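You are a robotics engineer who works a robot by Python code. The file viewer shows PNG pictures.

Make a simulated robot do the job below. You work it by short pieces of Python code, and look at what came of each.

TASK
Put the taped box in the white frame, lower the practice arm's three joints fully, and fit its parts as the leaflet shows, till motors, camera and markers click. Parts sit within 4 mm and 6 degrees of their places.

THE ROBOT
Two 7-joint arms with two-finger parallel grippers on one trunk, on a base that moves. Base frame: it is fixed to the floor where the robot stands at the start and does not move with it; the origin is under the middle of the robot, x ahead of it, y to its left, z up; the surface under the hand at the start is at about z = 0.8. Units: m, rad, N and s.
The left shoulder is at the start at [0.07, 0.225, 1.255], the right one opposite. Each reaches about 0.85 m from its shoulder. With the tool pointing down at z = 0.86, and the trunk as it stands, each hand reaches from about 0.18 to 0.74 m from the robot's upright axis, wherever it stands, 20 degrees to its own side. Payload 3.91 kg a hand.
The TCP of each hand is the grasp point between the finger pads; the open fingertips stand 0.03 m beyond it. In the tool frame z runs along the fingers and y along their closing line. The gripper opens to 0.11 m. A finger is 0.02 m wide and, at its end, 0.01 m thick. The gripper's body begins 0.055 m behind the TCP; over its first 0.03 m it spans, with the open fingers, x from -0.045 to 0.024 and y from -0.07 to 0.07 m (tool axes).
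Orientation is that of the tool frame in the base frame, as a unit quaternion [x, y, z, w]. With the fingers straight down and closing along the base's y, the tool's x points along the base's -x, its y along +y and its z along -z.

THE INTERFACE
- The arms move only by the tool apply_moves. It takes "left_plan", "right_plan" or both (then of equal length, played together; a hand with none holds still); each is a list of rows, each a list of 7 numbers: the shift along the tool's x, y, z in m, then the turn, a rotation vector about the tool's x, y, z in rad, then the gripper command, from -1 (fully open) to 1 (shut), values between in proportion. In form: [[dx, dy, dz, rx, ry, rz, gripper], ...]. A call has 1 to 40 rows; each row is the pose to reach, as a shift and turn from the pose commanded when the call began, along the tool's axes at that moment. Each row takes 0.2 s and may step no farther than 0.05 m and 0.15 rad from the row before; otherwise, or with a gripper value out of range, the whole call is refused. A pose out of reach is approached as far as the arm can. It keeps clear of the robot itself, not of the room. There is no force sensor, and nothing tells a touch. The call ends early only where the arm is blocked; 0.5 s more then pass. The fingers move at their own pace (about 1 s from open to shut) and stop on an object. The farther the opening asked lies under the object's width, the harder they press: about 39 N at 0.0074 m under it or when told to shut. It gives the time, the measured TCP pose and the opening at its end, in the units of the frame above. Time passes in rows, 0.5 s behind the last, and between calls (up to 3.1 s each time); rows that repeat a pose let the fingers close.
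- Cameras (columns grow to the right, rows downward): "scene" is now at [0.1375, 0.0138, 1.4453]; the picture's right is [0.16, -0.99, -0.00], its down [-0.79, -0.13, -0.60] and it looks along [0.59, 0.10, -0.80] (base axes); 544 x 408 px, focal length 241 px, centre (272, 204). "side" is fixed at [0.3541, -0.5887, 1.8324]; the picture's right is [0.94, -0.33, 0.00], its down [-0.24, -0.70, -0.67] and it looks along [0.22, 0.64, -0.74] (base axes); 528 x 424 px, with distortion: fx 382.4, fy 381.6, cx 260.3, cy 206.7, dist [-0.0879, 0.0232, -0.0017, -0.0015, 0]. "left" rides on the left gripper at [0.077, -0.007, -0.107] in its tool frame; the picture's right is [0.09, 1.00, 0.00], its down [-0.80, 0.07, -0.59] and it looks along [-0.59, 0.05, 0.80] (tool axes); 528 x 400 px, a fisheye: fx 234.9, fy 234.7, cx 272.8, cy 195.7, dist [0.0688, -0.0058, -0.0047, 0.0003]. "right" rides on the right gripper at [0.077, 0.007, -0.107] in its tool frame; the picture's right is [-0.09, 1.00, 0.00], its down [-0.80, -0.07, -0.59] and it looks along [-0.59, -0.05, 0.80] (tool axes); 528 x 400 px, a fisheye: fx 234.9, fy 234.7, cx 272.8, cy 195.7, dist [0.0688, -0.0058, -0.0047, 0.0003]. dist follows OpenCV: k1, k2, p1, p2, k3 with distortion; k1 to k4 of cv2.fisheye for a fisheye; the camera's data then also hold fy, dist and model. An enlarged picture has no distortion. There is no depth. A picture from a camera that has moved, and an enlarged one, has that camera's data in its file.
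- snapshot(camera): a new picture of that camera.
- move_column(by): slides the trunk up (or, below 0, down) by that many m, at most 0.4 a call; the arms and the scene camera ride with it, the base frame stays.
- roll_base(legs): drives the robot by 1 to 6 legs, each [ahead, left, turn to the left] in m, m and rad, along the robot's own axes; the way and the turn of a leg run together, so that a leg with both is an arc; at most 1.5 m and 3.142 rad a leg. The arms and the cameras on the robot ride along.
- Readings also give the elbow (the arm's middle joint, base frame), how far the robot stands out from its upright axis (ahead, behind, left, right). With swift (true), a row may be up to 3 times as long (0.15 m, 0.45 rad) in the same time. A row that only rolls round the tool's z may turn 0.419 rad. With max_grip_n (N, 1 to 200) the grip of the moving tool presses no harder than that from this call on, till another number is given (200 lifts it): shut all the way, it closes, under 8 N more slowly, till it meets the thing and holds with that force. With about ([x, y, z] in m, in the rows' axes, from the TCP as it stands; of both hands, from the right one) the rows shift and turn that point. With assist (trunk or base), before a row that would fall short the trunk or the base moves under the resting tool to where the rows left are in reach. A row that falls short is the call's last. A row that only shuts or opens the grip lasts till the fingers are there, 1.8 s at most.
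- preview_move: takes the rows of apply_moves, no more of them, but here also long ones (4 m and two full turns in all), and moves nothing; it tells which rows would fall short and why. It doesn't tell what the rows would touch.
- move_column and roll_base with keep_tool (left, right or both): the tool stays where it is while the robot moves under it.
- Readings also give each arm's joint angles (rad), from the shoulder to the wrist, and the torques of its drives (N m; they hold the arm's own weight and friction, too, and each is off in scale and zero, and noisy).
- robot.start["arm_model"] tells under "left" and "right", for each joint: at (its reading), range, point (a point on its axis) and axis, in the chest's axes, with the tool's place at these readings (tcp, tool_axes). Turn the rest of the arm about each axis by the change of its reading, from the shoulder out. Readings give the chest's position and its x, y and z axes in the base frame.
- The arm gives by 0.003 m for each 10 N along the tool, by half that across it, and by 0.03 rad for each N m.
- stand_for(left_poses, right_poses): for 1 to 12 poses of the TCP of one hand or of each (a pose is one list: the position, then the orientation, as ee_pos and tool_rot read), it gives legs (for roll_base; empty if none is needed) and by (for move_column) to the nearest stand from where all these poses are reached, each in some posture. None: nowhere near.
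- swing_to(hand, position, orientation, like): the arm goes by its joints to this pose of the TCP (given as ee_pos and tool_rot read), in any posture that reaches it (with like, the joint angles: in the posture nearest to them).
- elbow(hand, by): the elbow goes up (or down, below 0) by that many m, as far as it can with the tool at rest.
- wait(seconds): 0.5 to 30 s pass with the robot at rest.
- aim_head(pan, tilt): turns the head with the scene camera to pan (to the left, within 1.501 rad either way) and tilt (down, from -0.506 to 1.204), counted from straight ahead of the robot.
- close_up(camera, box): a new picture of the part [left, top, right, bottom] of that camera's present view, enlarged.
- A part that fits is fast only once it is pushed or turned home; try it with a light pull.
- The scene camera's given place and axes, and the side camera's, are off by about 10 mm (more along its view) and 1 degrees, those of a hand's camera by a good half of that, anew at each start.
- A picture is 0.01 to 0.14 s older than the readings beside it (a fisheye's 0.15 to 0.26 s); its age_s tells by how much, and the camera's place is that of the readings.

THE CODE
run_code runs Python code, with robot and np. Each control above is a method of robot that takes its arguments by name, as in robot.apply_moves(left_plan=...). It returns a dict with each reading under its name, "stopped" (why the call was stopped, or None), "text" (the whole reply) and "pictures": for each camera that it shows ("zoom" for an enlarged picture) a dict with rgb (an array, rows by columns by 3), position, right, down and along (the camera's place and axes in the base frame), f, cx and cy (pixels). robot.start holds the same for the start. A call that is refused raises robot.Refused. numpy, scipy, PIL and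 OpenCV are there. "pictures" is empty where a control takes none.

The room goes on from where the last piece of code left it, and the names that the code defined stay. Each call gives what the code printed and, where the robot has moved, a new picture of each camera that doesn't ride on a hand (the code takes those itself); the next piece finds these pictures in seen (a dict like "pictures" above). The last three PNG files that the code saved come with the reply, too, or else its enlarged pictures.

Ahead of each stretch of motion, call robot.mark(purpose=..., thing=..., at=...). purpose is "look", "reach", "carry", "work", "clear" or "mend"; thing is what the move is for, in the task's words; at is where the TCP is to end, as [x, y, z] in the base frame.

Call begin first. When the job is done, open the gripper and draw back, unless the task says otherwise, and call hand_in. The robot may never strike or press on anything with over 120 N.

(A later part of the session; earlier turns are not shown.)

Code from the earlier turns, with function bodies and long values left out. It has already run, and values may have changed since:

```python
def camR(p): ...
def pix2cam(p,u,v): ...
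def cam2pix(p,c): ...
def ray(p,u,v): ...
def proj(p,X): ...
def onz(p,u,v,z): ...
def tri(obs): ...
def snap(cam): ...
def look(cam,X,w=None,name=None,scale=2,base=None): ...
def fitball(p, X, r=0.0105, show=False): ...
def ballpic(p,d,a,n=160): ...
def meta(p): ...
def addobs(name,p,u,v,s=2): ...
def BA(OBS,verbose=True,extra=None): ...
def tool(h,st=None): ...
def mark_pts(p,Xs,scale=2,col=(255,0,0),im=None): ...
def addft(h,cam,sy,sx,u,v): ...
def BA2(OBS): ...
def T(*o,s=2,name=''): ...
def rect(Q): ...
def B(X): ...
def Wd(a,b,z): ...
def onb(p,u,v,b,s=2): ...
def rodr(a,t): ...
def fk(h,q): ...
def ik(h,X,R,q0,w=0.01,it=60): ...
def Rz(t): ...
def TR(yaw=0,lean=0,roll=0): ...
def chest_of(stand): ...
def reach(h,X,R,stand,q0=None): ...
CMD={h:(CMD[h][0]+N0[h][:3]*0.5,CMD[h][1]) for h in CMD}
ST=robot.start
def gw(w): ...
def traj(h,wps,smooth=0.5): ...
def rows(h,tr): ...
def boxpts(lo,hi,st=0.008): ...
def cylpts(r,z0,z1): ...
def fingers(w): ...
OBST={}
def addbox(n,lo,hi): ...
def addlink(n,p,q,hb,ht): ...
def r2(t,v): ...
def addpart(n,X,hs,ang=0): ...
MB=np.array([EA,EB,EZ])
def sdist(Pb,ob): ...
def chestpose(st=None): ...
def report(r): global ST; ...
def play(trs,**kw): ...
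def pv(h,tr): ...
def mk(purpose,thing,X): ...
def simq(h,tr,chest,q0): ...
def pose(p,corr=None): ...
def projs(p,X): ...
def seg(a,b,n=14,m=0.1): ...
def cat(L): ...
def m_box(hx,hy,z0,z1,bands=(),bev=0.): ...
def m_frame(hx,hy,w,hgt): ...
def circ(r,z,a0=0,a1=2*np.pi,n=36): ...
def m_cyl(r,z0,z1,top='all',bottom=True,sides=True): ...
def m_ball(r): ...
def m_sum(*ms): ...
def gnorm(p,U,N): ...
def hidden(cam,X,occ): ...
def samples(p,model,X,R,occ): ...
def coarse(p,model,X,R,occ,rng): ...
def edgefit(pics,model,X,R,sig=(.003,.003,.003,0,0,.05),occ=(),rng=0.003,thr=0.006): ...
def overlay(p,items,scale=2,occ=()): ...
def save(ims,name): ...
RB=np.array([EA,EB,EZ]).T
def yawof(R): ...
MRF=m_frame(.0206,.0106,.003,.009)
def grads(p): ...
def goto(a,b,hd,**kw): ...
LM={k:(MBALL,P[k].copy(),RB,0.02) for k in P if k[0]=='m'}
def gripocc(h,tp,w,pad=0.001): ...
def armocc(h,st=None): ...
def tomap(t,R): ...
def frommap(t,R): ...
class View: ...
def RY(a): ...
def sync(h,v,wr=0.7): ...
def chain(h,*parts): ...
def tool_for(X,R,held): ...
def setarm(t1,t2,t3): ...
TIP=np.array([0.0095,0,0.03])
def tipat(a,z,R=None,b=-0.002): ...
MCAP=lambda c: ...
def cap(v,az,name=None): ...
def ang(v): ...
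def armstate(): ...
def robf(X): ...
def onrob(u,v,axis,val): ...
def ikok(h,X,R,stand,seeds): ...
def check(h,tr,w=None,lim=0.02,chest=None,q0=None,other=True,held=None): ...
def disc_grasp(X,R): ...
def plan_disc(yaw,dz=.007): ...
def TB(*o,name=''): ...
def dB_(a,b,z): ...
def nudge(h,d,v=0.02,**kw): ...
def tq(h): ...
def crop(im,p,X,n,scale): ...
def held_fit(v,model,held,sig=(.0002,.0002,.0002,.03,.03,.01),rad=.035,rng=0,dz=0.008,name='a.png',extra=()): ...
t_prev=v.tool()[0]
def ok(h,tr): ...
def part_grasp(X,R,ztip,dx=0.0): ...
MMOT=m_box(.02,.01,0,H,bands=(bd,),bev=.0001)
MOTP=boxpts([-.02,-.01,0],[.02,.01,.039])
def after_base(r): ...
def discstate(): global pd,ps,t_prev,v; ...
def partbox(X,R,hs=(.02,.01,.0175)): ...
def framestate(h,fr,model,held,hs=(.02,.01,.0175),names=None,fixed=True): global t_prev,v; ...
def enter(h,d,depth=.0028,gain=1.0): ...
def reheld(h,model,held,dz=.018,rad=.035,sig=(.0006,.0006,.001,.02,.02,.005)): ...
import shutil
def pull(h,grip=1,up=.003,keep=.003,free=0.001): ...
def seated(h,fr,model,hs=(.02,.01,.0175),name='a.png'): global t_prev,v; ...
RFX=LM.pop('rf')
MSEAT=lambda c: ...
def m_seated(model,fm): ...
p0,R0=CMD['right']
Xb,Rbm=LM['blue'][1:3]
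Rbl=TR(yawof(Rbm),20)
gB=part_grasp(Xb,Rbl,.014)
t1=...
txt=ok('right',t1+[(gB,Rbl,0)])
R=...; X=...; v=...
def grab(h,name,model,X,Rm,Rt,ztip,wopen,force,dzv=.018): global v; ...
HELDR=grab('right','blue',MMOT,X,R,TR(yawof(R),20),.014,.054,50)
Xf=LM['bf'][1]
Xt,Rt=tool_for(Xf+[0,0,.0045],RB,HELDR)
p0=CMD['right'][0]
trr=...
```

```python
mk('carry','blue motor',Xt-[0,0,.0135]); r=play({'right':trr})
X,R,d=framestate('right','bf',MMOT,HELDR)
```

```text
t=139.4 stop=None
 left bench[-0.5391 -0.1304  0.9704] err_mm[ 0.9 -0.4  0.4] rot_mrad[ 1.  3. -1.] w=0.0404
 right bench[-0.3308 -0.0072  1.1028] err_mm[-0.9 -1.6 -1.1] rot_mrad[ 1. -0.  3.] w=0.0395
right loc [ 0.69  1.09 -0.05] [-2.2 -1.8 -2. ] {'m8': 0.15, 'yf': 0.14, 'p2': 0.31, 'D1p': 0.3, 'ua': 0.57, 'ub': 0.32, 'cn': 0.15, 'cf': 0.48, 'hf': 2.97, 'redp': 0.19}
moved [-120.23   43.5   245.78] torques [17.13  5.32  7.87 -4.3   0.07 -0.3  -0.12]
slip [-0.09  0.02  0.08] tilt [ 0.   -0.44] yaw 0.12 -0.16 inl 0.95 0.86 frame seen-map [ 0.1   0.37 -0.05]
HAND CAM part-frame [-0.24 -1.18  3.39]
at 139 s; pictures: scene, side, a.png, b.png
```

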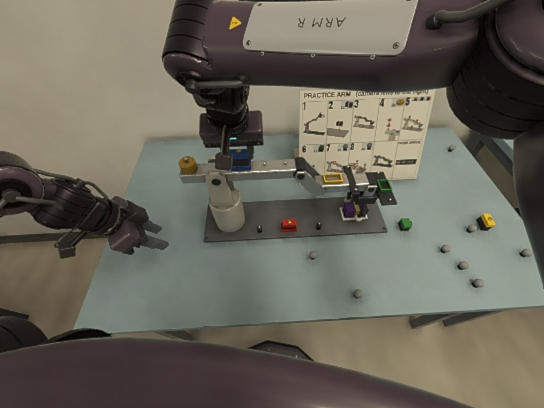

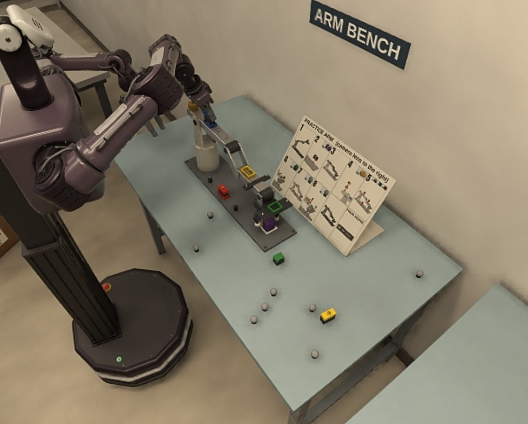

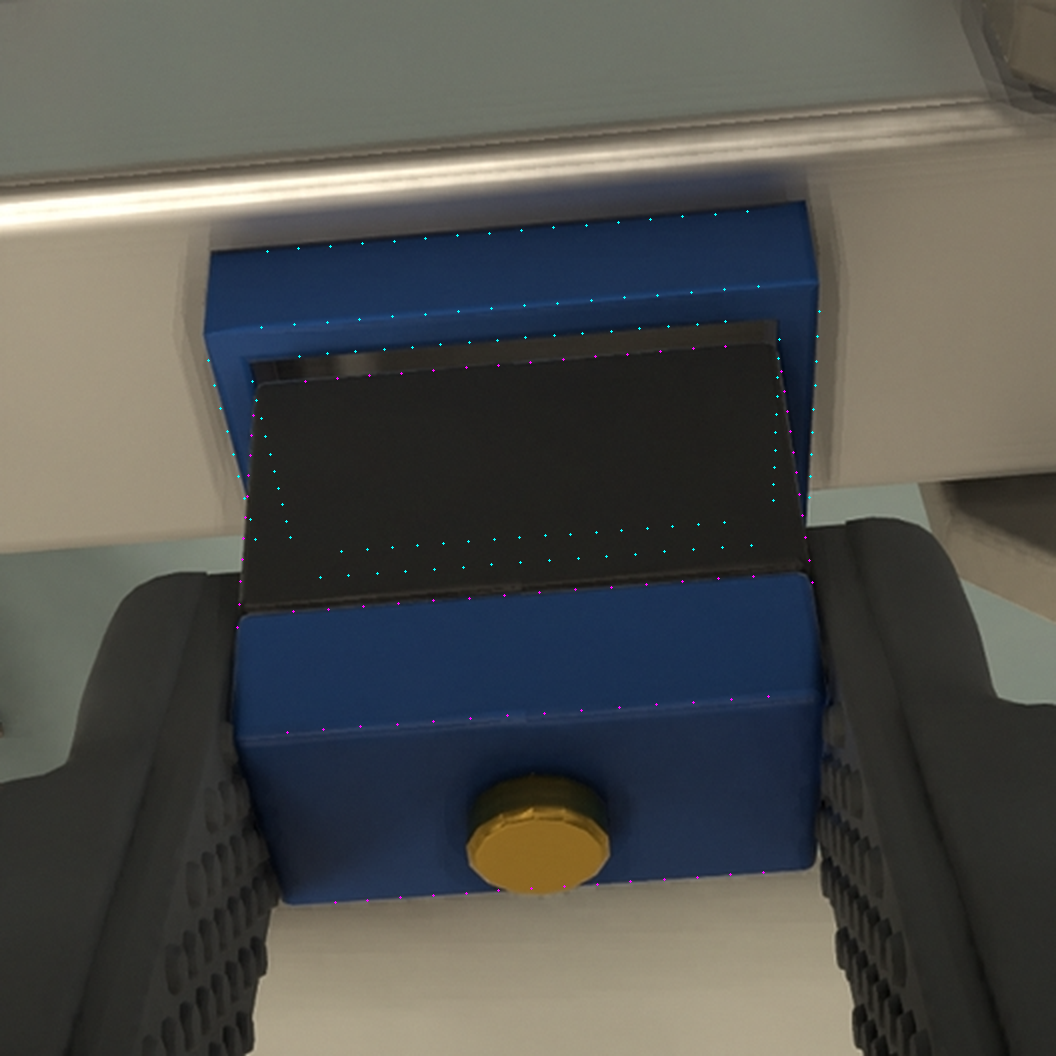

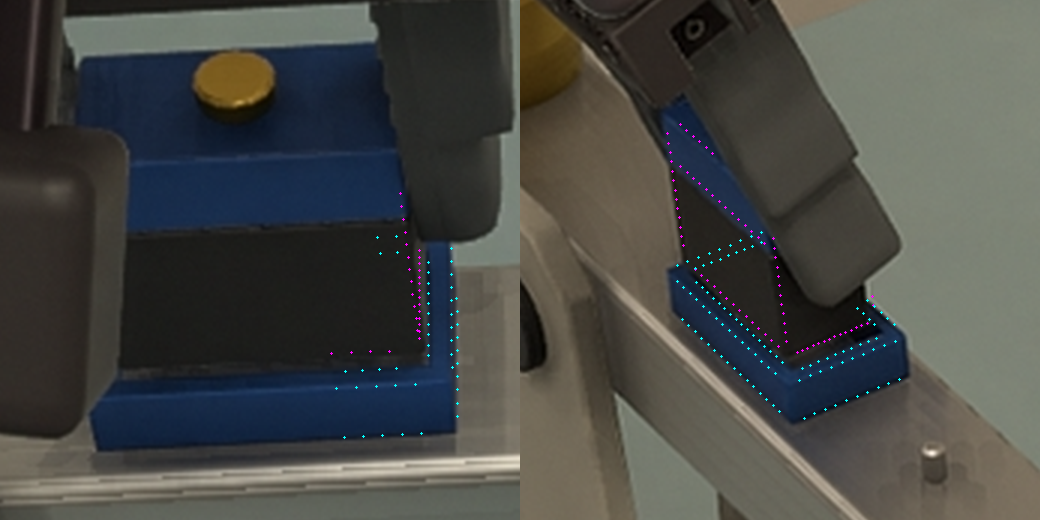

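```python
def joint(h,model,X,R,tm,Xt_,occp,occ_extra=(),rad=.03,dz=.01,tsig=.0006):
    "align each fixed camera on the target, then fit the held part in all views; returns part-target"
    pics=[]; g=gripocc(h,v.tool(),ST[h+'_grip_width'])
    out=[]
    for cam in (h,'side','scene'):
        w=View(cam)
        if cam==h: w.set(v.P)
        if cam=='scene': w.loc(verbose=False)
        occ=(v.occ() if cam==h else g+armocc(h)[5:][(0 if cam=='scene' else 1):])
        p=w.at(Xt_+[0,0,dz],rad)
        try:
            Xg,_,j=edgefit(p,tm,Xt_,RB,sig=(tsig,tsig,.0002,0,0,0),occ=occ+occp,rng=0)
            if j['inl']<.6 or j['n']<15: raise ValueError
            p['POSE']=(p['POSE'][0]-(Xg-Xt_),p['POSE'][1])
            if len(samples(p,model,X,R,occ+list(occ_extra))[0])<15: raise ValueError
        except Exception as e: continue
        pics.append(p); out.append(cam)
        if cam==h: X=X-(Xg-Xt_)
    X2,R2,i=edgefit(pics,model,X,R,sig=(.0007,.0007,.0007,.005,.005,.003),occ=g+list(occ_extra)+armocc(h)[-1:],rng=0)
    print('JOINT',out,(MB@(X2-Xt_)*1000).round(2),i['inl'],i['sd'][:3]); return X2-Xt_,pics,X2,R2
dj,pics,X2,R2=joint('right',MMOT,X,R,MRF,LM['bf'][1],[partbox(X,R)])
save([crop(overlay(q_,[(MMOT,X2,R2),LM['bf'][:3]],3,occ=gripocc('right',v.tool(),.04)),q_,LM['bf'][1]+[0,0,.01],260,3) for q_ in pics[1:]],'b.png')
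```

```text
Traceback (most recent call last):
  File "code85", line 22, in <module>
    dj,pics,X2,R2=joint('right',MMOT,X,R,MRF,LM['bf'][1],[partbox(X,R)])
                  ~~~~~^^^^^^^^^^^^^^^^^^^^^^^^^^^^^^^^^^^^^^^^^^^^^^^^^
  File "code85", line 20, in joint
    X2,R2,i=edgefit(pics,model,X,R,sig=(.0007,.0007,.0007,.005,.005,.003),occ=g+list(occ_extra)+armocc(h)[-1:],rng=0)
            ~~~~~~~^^^^^^^^^^^^^^^^^^^^^^^^^^^^^^^^^^^^^^^^^^^^^^^^^^^^^^^^^^^^^^^^^^^^^^^^^^^^^^^^^^^^^^^^^^^^^^^^^^
  File "code24", line 99, in edgefit
    G=np.mean([gnorm(p,(U+k*Tn)[:,None]+s[None,:,None]*N[:,None],N) for k in(-1.5,0,1.5)],0)
               ~~~~~^^^^^^^^^^^^^^^^^^^^^^^^^^^^^^^^^^^^^^^^^^^^^^^
  File "code24", line 67, in gnorm
    gx,gy=grads(p); sh=U.shape[:-1]; u=(U[...,0]-.5).astype('f4').reshape(sh[0],-1); v=(U[...,1]-.5).astype('f4').reshape(sh[0],-1)
                                       ~~~~~~~~~~~~~~~~~~~~~~~~~~~~~~~~~~^^^^^^^^^^
ValueError: cannot reshape array of size 0 into shape (0,newaxis)
at 139 s; pictures: 1083_zoom.png, 1084_zoom.png, 1085_zoom.png
```

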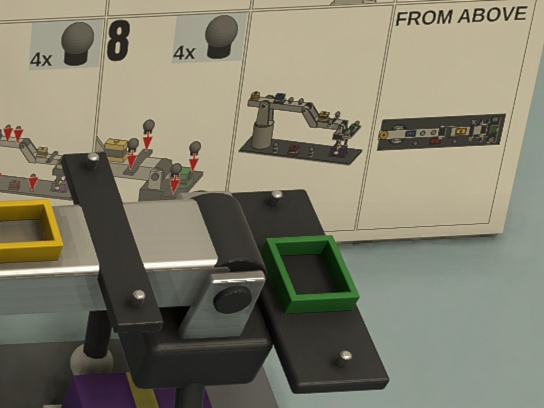

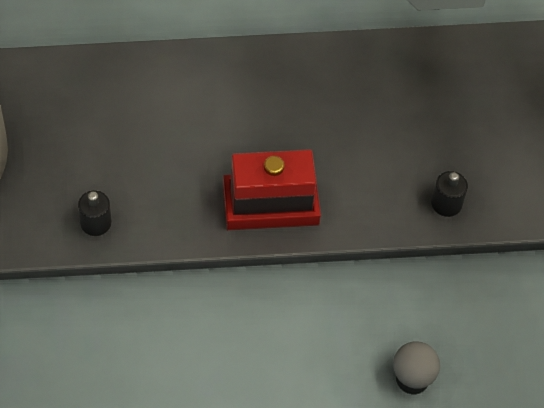

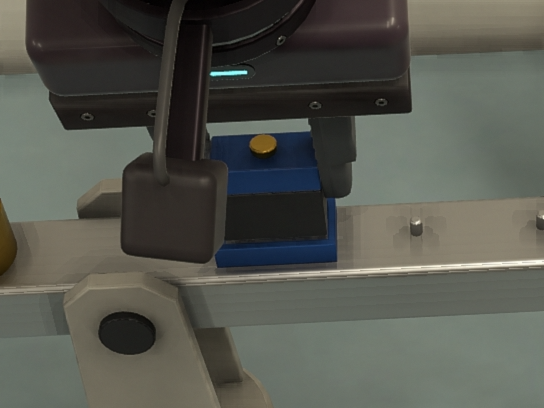

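```python
def hidden(cam,X,occ):
    hid=np.zeros(len(X),bool)
    for c,hs,R in occ:
        o=(cam-c)@R; d=(X-cam)@R; d=np.where(np.abs(d)<1e-9,1e-9,d)
        t1=(-hs-o)/d;t2=(hs-o)/d; tn=np.minimum(t1,t2).max(1); tf=np.maximum(t1,t2).min(1)
        hid|=(tn<tf)&(tn<0.997)&(tn>0)
    return hid
dj,pics,X2,R2=joint('right',MMOT,X,R,MRF,LM['bf'][1],[partbox(X,R)])
save([crop(overlay(q_,[(MMOT,X2,R2),LM['bf'][:3]],3,occ=gripocc('right',v.tool(),.04)),q_,LM['bf'][1]+[0,0,.01],260,3) for q_ in pics[1:]],'b.png')
```

```text
JOINT ['right', 'side', 'scene'] [-0.25 -1.39  3.59] 0.86 [0.15 0.08 0.15]
at 139 s; pictures: b.png
```

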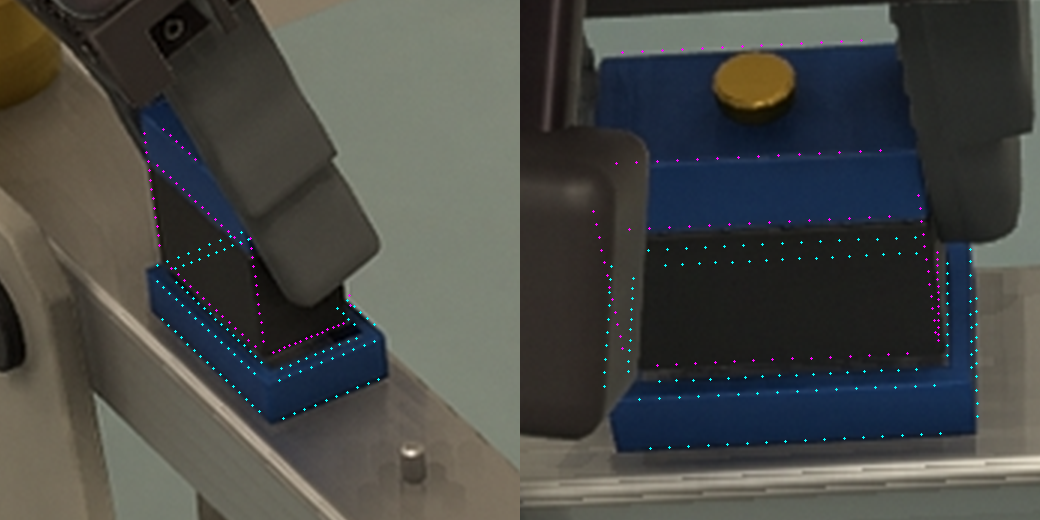

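```python
sync('right',v,.2); r=enter('right',dj+dB_(0,-.0001,0),depth=.0022); X,R,d=framestate('right','bf',MMOT,HELDR,fixed=False); print('deflection',MB@(v.tool()[0]-CMD['right'][0])*1000)
```

```text
sync right [-0.11 -0.79 -1.24] [-0.9 -1.7  2.5]
t=140.7 stop=None
 left bench[-0.5392 -0.1307  0.9704] err_mm[ 0.8 -0.7  0.4] rot_mrad[-0.  1. -1.] w=0.0404
 right bench[-0.3297 -0.0061  1.0982] err_mm[ 0.  -1.1  1.3] rot_mrad[ 5. -0.  3.] w=0.0395
right loc [1.39 1.25 1.08] [-5.  -0.7 -0.6] {'m8': 0.11, 'yf': 0.16, 'p2': 0.35, 'D1p': 0.27, 'ua': 0.54, 'ub': 0.27, 'cn': 0.12, 'cf': 0.68, 'hf': 2.74, 'redp': 0.2}
moved [ 1.06  1.18 -3.65] torques [15.03  4.58  6.38 -2.88 -0.15  0.1  -0.05]
slip [-0.15 -0.19  0.05] tilt [ 0.07 -0.07] yaw 0.08 -0.06 inl 0.95 0.88 frame seen-map [ 0.13  0.48 -0.02]
HAND CAM part-frame [ 0.69 -0.28 -0.32]
deflection [ 0.8107 -0.3041  2.1382]
at 141 s; pictures: scene, side, a.png
```

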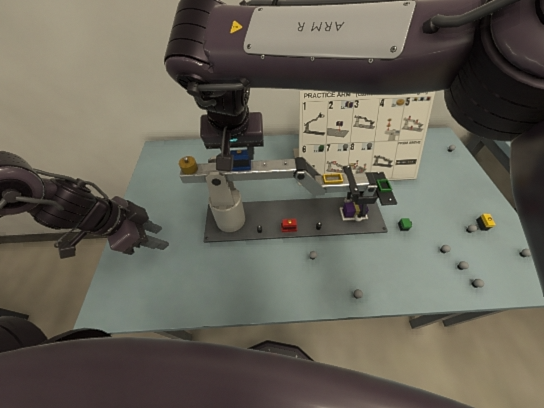

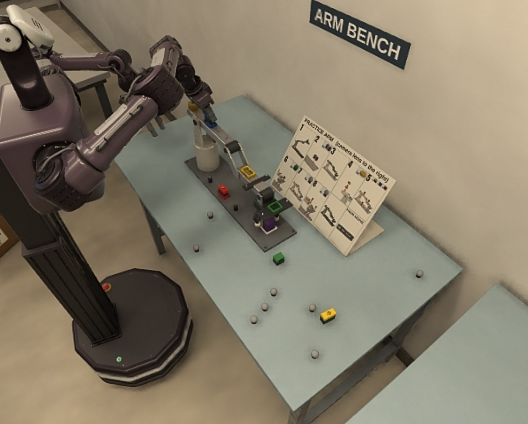

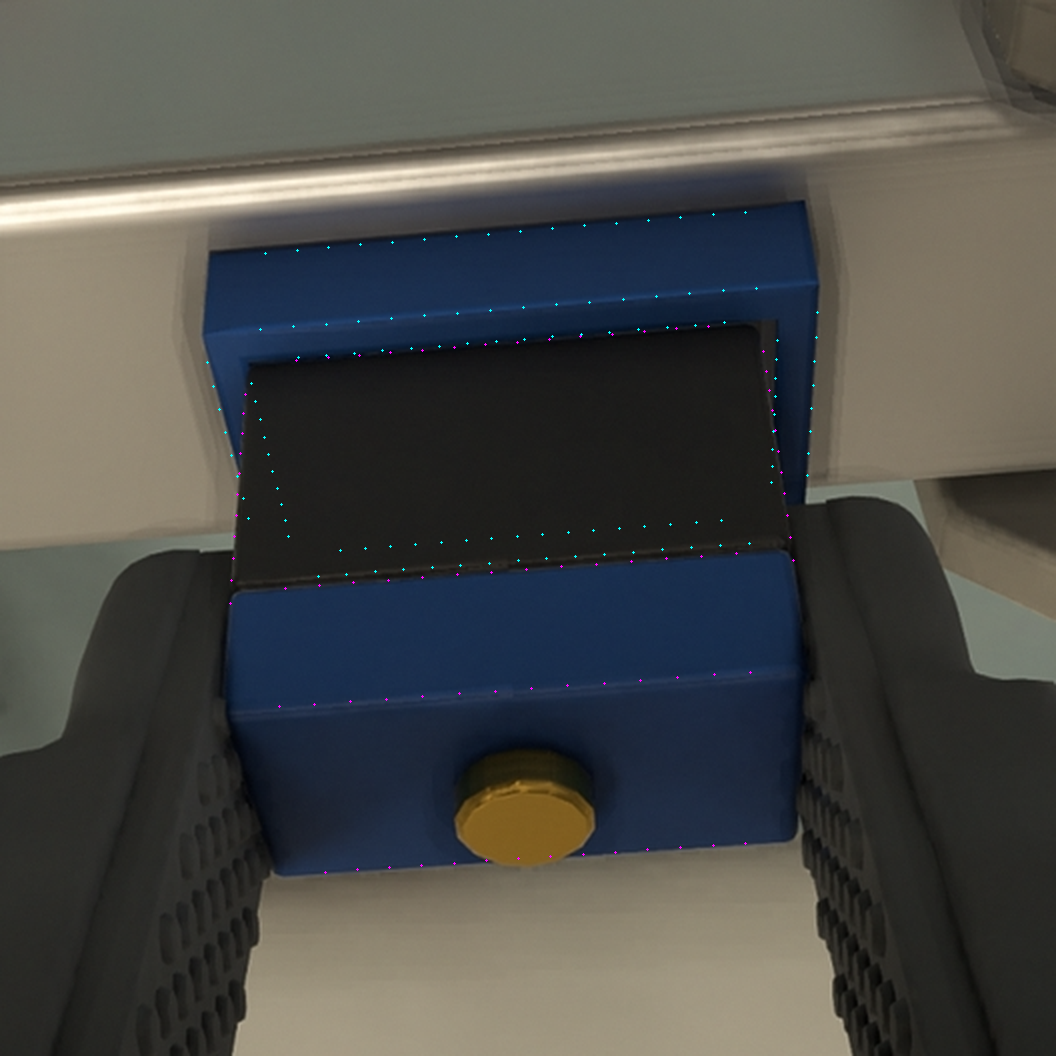

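```python
def slide(h,lat,up=.0012,down=.003):
    p0=CMD[h][0]; lat=dB_(lat[0],lat[1],0)
    return play({h:chain(h,[(p0+lat*.4+[0,0,up],None,None,.008),(p0+lat+[0,0,up*.6],None,None,.004),(p0+lat+[0,0,up-down],None,None,.008)])})
r=slide('right',(-.0013,.0002)); X,R,d=framestate('right','bf',MMOT,HELDR,fixed=False); print('deflection',MB@(v.tool()[0]-CMD['right'][0])*1000)
```

```text
t=142.5 stop=None
 left bench[-0.5389 -0.1306  0.9705] err_mm[ 1.1 -0.6  0.5] rot_mrad[ 1.  3. -1.] w=0.0404
 right bench[-0.3299 -0.0056  1.0978] err_mm[ 1.2 -0.9  2.7] rot_mrad[ 1. -0.  5.] w=0.0395
right loc [ 0.59  0.18 -0.88] [-0.2 -1.9 -2.3] {'m8': 0.17, 'yf': 0.14, 'p2': 0.3, 'D1p': 0.26, 'ua': 0.55, 'ub': 0.24, 'cn': 0.23, 'cf': 0.56, 'hf': 0.21, 'redp': 0.14}
moved [-1.03 -0.17 -3.11] torques [16.98  4.29  7.19 -4.04  0.07 -0.18 -0.18]
slip [-0.07  0.03  0.12] tilt [-0.07 -0.65] yaw 0.12 -0.03 inl 0.92 0.86 frame seen-map [ 0.03  0.44 -0.05]
HAND CAM part-frame [-0.12 -0.14 -3.33]
deflection [ 1.0839 -0.6736  0.8267]
at 142 s; pictures: scene, side, a.png
```

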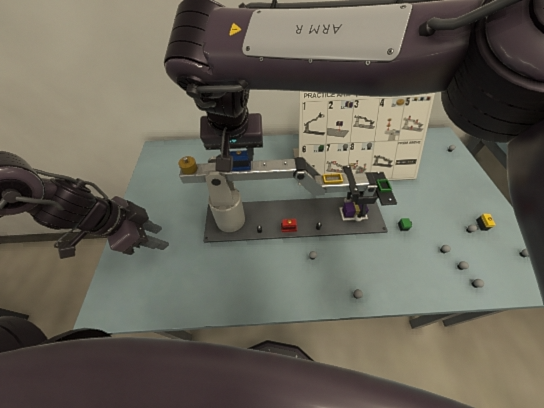

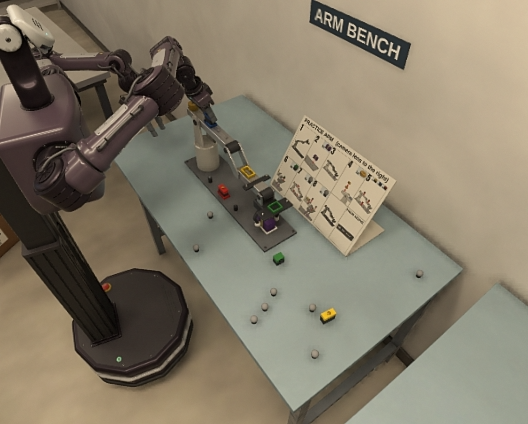

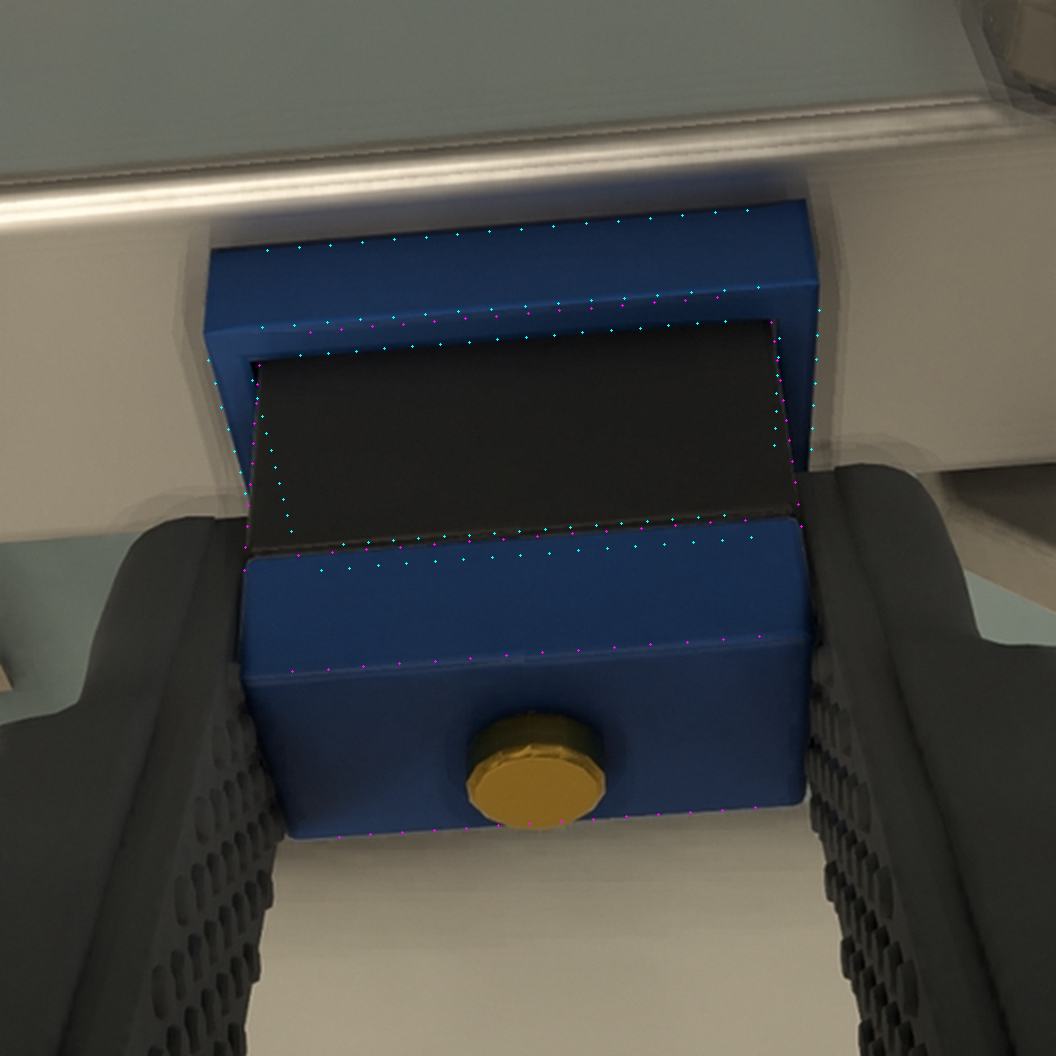

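```python
def press(h,travel,extra=.010):
    p0,R0=CMD[h]; u=np.r_[R0[:2,2],0]*R0[2,2]*-1*extra*0.45   # lean gives a little sideways yield
    return play({h:chain(h,[(p0-[0,0,travel],None,None,.015),(p0-[0,0,travel+extra]+u*.4,None,None,.014)])})
sync('right',v,.2); mk('work','blue motor',CMD['right'][0]-[0,0,.0057]); r=press('right',.009+d[2])
X,R,d=framestate('right','bf',MMOT,HELDR,fixed=False); print('deflection',MB@(v.tool()[0]-CMD['right'][0])*1000); shutil.copy('a.png','b.png')
if d[2]<-.0085:
    r=pull('right',free=0.0005,up=.0035); X,R=seated('right','bf',MMOT)
```

```text
sync right [ 1.08 -0.67  0.83] [ 0.9 -1.2  2.2]
t=144.3 stop=None
 left bench[-0.5389 -0.1313  0.9705] err_mm[ 1.1 -1.3  0.5] rot_mrad[ 2.  1. -0.] w=0.0404
 right bench[-0.3305 -0.0051  1.0908] err_mm[-0.5 -0.3 10.5] rot_mrad[3. 1. 1.] w=0.0395
right loc [ 1.55  0.51 -0.36] [-0.9 -0.2 -0.9] {'m8': 0.16, 'yf': 0.1, 'p2': 0.32, 'D1p': 0.32, 'ua': 0.49, 'ub': 0.25, 'cn': 0.18, 'cf': 0.44, 'hf': 1.58, 'redp': 0.19}
moved [ 0.21  0.71 -6.24] torques [ 7.24  0.78  1.58 -0.83 -0.21  1.04 -0.07]
slip [-0.02  0.02  0.14] tilt [ 0.06 -0.37] yaw 0.12 -0.03 inl 0.93 0.98 frame seen-map [ 0.12  0.51 -0.01]
HAND CAM part-frame [-0.03  0.54 -9.58]
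deflection [0.2085 0.1199 9.4298]
t=145.3 stop=None
 left bench[-0.5408 -0.1293  0.9714] err_mm[-0.8  0.7  1.4] rot_mrad[ 1.  3. -1.] w=0.0404
 right bench[-0.3304 -0.0051  1.0908] err_mm[-0.6 -0.3  4.6] rot_mrad[3. 1. 1.] w=0.0395
t=147.7 stop=None
 left bench[-0.5408 -0.1292  0.9716] err_mm[-0.8  0.8  1.6] rot_mrad[ 1.  3. -1.] w=0.0404
 right bench[-0.3304 -0.0039  1.0921] err_mm[-0.6  0.9 -0.6] rot_mrad[-3. -1.  2.] w=0.0399
hand moved [-0.07  0.06  1.26] [19.01  4.6   7.93 -4.72  0.45 -0.48 -0.18]
part-frame [-0.05  0.04 -9.24] 0.98 0.95
at 148 s; pictures: scene, side, b.png, a.png
```

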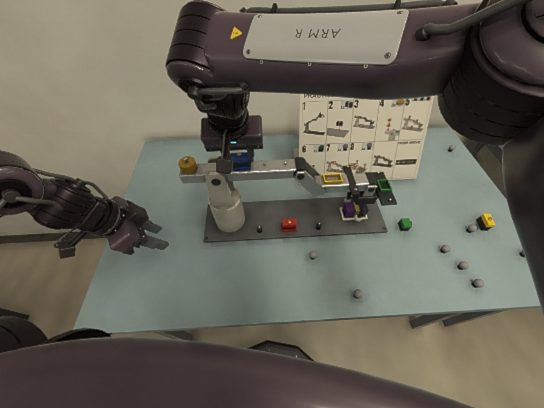

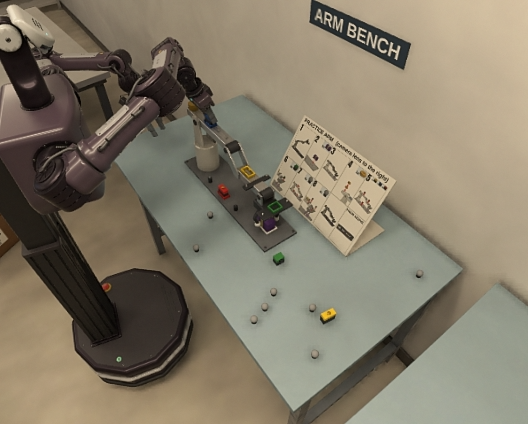

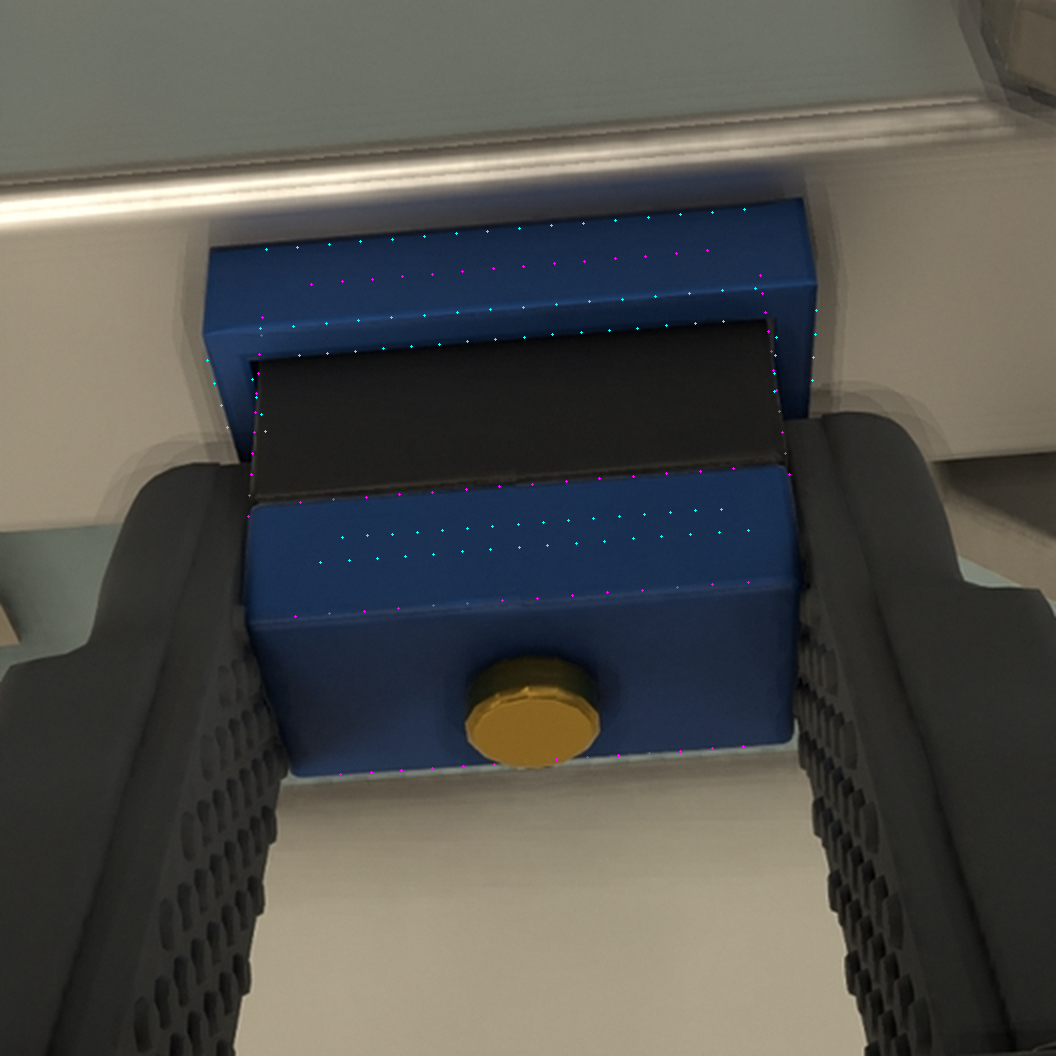

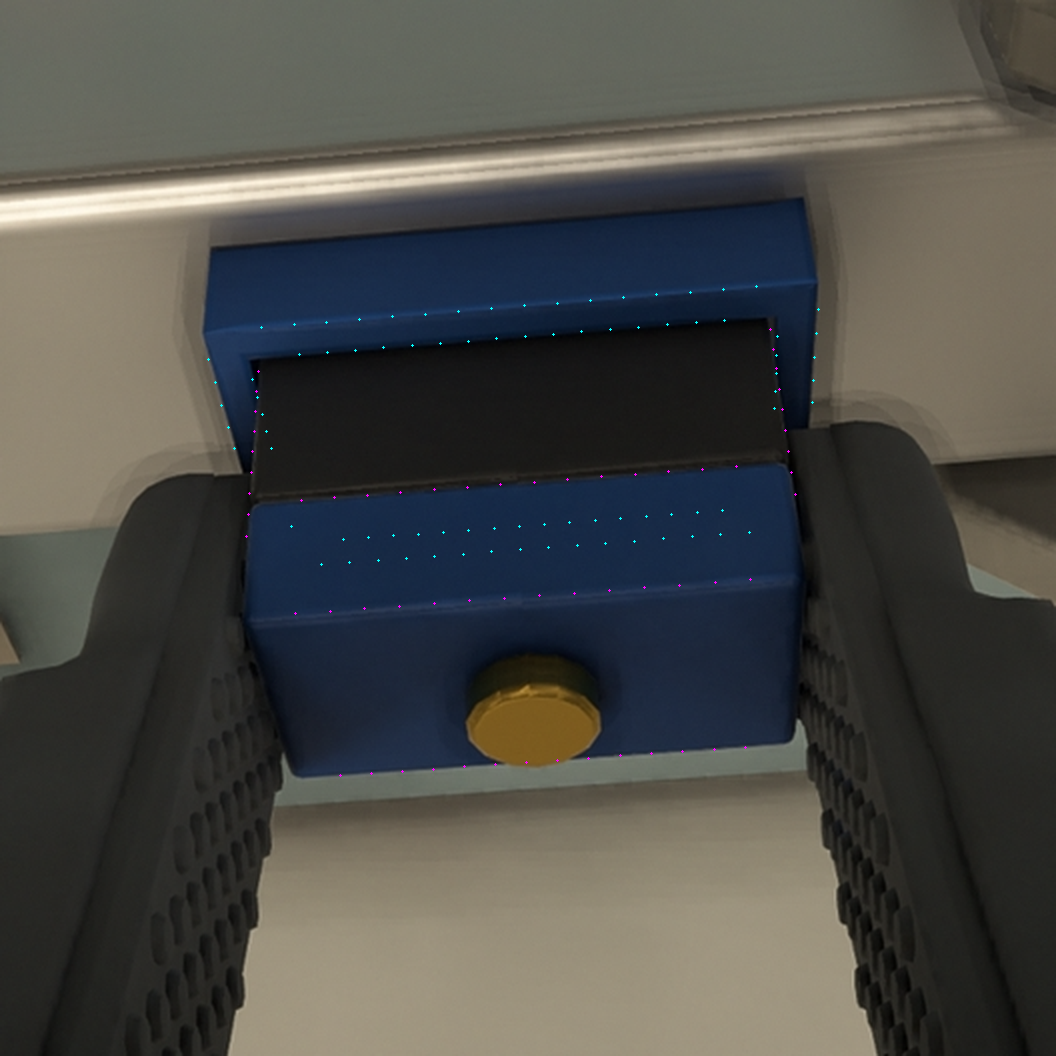

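```python
BFX=LM.pop('bf'); LM['bluep']=(m_seated(MMOT,MRF),BFX[1]-[0,0,.009],RB,.035); addbox('bluep',[-.35,-.0095,1.044],[-.31,.011,1.083])
sync('right',v,.2); p0,R0=CMD['right']
Xy,Rym=LM['yellow'][1:3]; Ry=TR(yawof(Rym)-90,20); gY=part_grasp(Xy,Ry,.014)
t1=chain('right',gw(.056),[(p0+[0,0,.042],None,None,.08),(Wd(-.1,-.05,1.13),TR(5,20),None,.22),(Wd(.25,-.08,.99),Ry,gw(.04),.22),(gY+dB_(-.015,-.005,.075),None,None,.2),(gY+[0,0,.028],None,None,.08)])
check('right',t1); txt=ok('right',t1+[(gY,Ry,0)]); print(txt)
R_=TR(90,20); g=part_grasp(LM['yf'][1]-[0,0,.009],R_,.014); check('right',[(g+[0,0,.015],R_,gw(.02)),(g,R_,gw(.034))],other=False,q0=np.array([1.8,.6,-2,1.7,-1,0,1.2]))
```

```text
sync right [ 0.01  0.11 -1.74] [-5.2  0.5  1.4]
right 27 rows; ik err 0.0001 q [ 1.52  0.88 -2.25  0.72 -0.63  0.48  1.69] {'fing-upper': (0.0138, 0), 'fing-cheeks': (0.0043, 0), 'fing-bframe': (0.0069, 0), 'fing-pin-0.275': (0.0153, 0), 'fing-bluep': (0.007, 3), 'fing-yellow': (0.0109, 26), 'fing-m6': (0.0172, 26)}
every row is in reach
right 2 rows; ik err 0.0 q [ 1.85  0.41 -1.99  1.29 -1.09  0.6   0.75] {'fing-yframe': (0.0053, 1), 'fing-kink': (0.0151, 1), 'fing-fore': (0.008, 1)}
at 148 s; pictures: scene, side
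```

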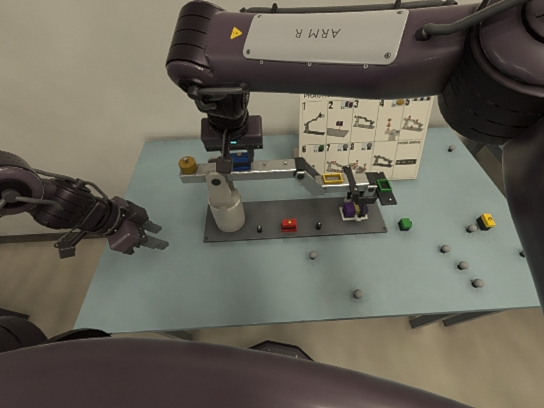

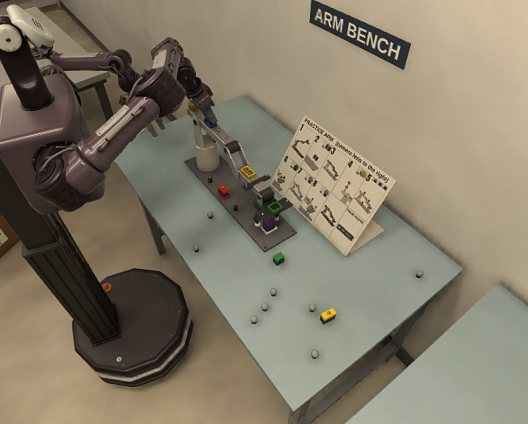

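```python
mk('reach','yellow motor',gY); r=play({'right':t1},max_grip_n=50)
v=View('right').loc(); sync('right',v,.2); p=v.at(Xy+[0,0,.018],.04)
X,R,i=edgefit(p,MMOT,Xy,Rym,sig=(.002,.002,.0003,0,0,.03),occ=v.occ()); print(B(X),B(Xy),yawof(R),i['inl']); save(overlay(p,[(MMOT,X,R)],1,occ=v.occ()),'a.png')
vs=View('scene').loc(); save(overlay(vs.at(LM['bluep'][1]+[0,0,.015],.05),[LM['bluep'][:3]],2),'b.png')
```

```text
t=154.5 stop=None
 left bench[-0.5374 -0.1301  0.9708] err_mm[ 2.6 -0.1  0.8] rot_mrad[ 1.  3. -1.] w=0.0404
 right bench[ 0.3876 -0.0679  0.8749] err_mm[-0.2  0.6  1.4] rot_mrad[-2.  1.  4.] w=0.0400
right loc [ 0.91 -1.32  0.26] [-0.6 -1.1 -0.7] {'m6': 0.09, 'm7': 0.07, 'yellow': 0.1}
sync right [-0.28 -0.64  1.22] [-1.7  0.4  2.5]
[ 0.3888 -0.0616  0.7998] [ 0.3889 -0.0617  0.8001] 81.41 0.98
scene loc [ 0.3   0.27 -0.54] [ 0.1 -0.4 -0.1] {'m1': 0.1, 'm2': 0.04, 'm3': 0.06, 'm4': 0.04, 'm5': 0.02, 'm6': 0.18, 'm7': 0.14, 'm8': 0.22, 'yellow': 0.22, 'green': 0.31, 'yf': 0.16, 'gf': 0.05, 'p1': 0.04, 'p2': 0.05, 'D1p': 0.09, 'ua': 0.06, 'ub': 0.14, 'cn': 0.25, 'cf': 0.16, 'hn': 0.09, 'hf': 0.16, 'redp': 0.04, 'bluep': 0.13}
at 155 s; pictures: scene, side, a.png, b.png
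```

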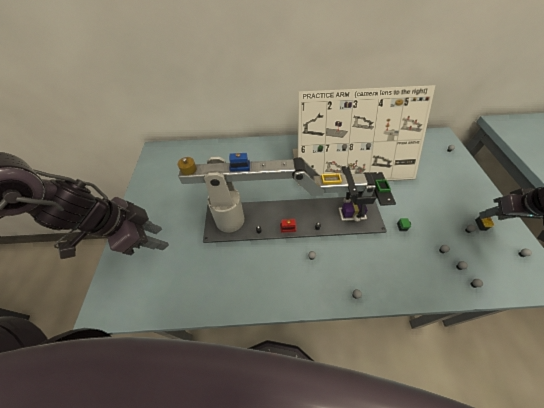

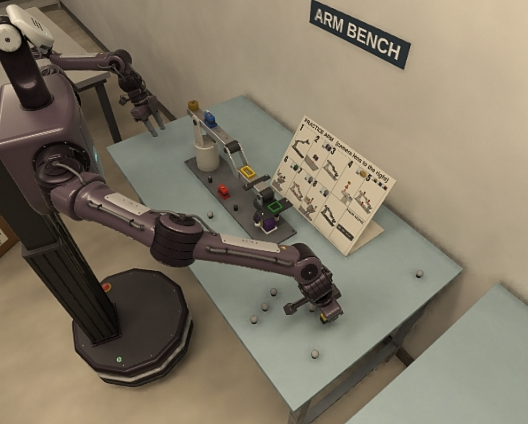

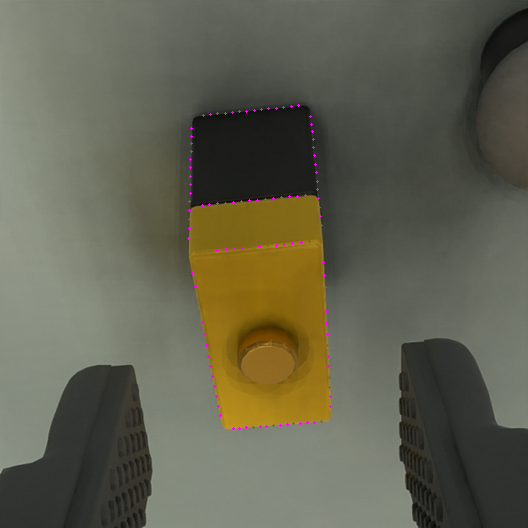

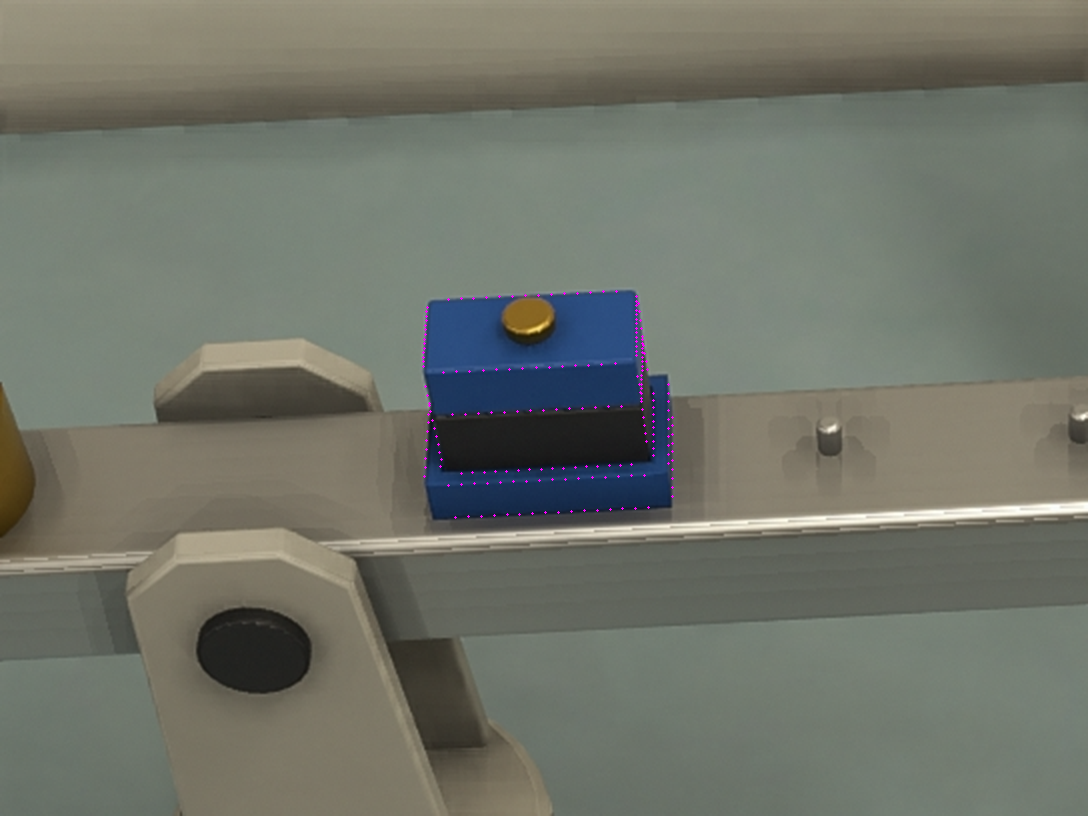

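```python
HELDR=grab('right','yellow',MMOT,X,R,TR(yawof(R)-90,20),.014,.033,50)
Xf=LM['yf'][1]; Xt,Rt=tool_for(Xf+[0,0,.0045],RY(180),HELDR); p0=CMD['right'][0]
trr=chain('right',[(p0+[0,0,.05],None,None,.1),(Wd(.2,-.04,1.03),TR(35,20),None,.2),(Xt+dB_(.04,0,.035),Rt,None,.2),(Xt+[0,0,.015],None,None,.08),(Xt,None,None,.025)])
check('right',trr,w=.02,held=HELDR[0]+MOTP@HELDR[1].T); txt=ok('right',trr+[(Xt-[0,0,.024],Rt,1)]); print(txt)
if txt.startswith('every') and abs(ST['right_grip_width']-.0195)<.0015:
    mk('carry','yellow motor',Xt-[0,0,.0135]); r=play({'right':trr})
    X,R,d=framestate('right','yf',MMOT,HELDR)
    dj,pics,X2,R2=joint('right',MMOT,X,R,MRF,LM['yf'][1],[partbox(X,R)])
```

```text
t=156.8 stop=None
 left bench[-0.5374 -0.1302  0.9708] err_mm[ 2.6 -0.2  0.8] rot_mrad[ 1.  3. -1.] w=0.0404
 right bench[ 0.388  -0.0671  0.8458] err_mm[0.2 1.2 0.6] rot_mrad[ 2.  3. -0.] w=0.0191
right loc [ 0.8  -0.97  0.27] [-0.7 -0.8 -0.5] {'m6': 0.01, 'm7': 0.03}
[ 0.3888 -0.0614  0.7996] 81.63 0.92 tip [ 0.3881 -0.0666  0.8142]
sync right [0.14 0.39 0.42] [1.3 2.6 0.3]
right 24 rows; ik err 0.0002 q [ 1.92  0.38 -2.07  1.29 -1.03  0.67  0.81] {'fing-table': (0.0179, 0), 'fing-m6': (0.0161, 0), 'held-table': (0.0034, 0), 'held-kink': (0.0049, 23), 'held-yframe': (0.0044, 23), 'held-fore': (0.0071, 23), 'fing-yframe': (0.0188, 23)}
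every row is in reach
t=162.5 stop=None
 left bench[-0.54   -0.1293  0.9709] err_mm[0.  0.7 0.9] rot_mrad[ 1.  3. -1.] w=0.0404
 right bench[-0.0953  0.0018  1.0388] err_mm[-1.7  1.  -0.1] rot_mrad[ 8. -1. -5.] w=0.0191
right loc [-0.35 -0.11 -0.38] [-2.2  0.7  1.1] {'m1': 0.14, 'm2': 0.06, 'cn': 0.11, 'cf': 0.19, 'redp': 0.18}
moved [234.27   5.85 -52.67] torques [21.07  0.26  8.27 -3.04  0.44  0.38 -0.15]
slip [ 0.07 -0.14  0.06] tilt [-0.44  0.08] yaw 179.75 -0.02 inl 0.94 1.0 frame seen-map [-0.12  0.27 -0.05]
HAND CAM part-frame [-1.66  0.21  3.96]
JOINT ['right', 'side', 'scene'] [-1.06  0.16  4.54] 0.91 [0.1  0.12 0.11]
at 163 s; pictures: scene, side, a.png, b.png
```

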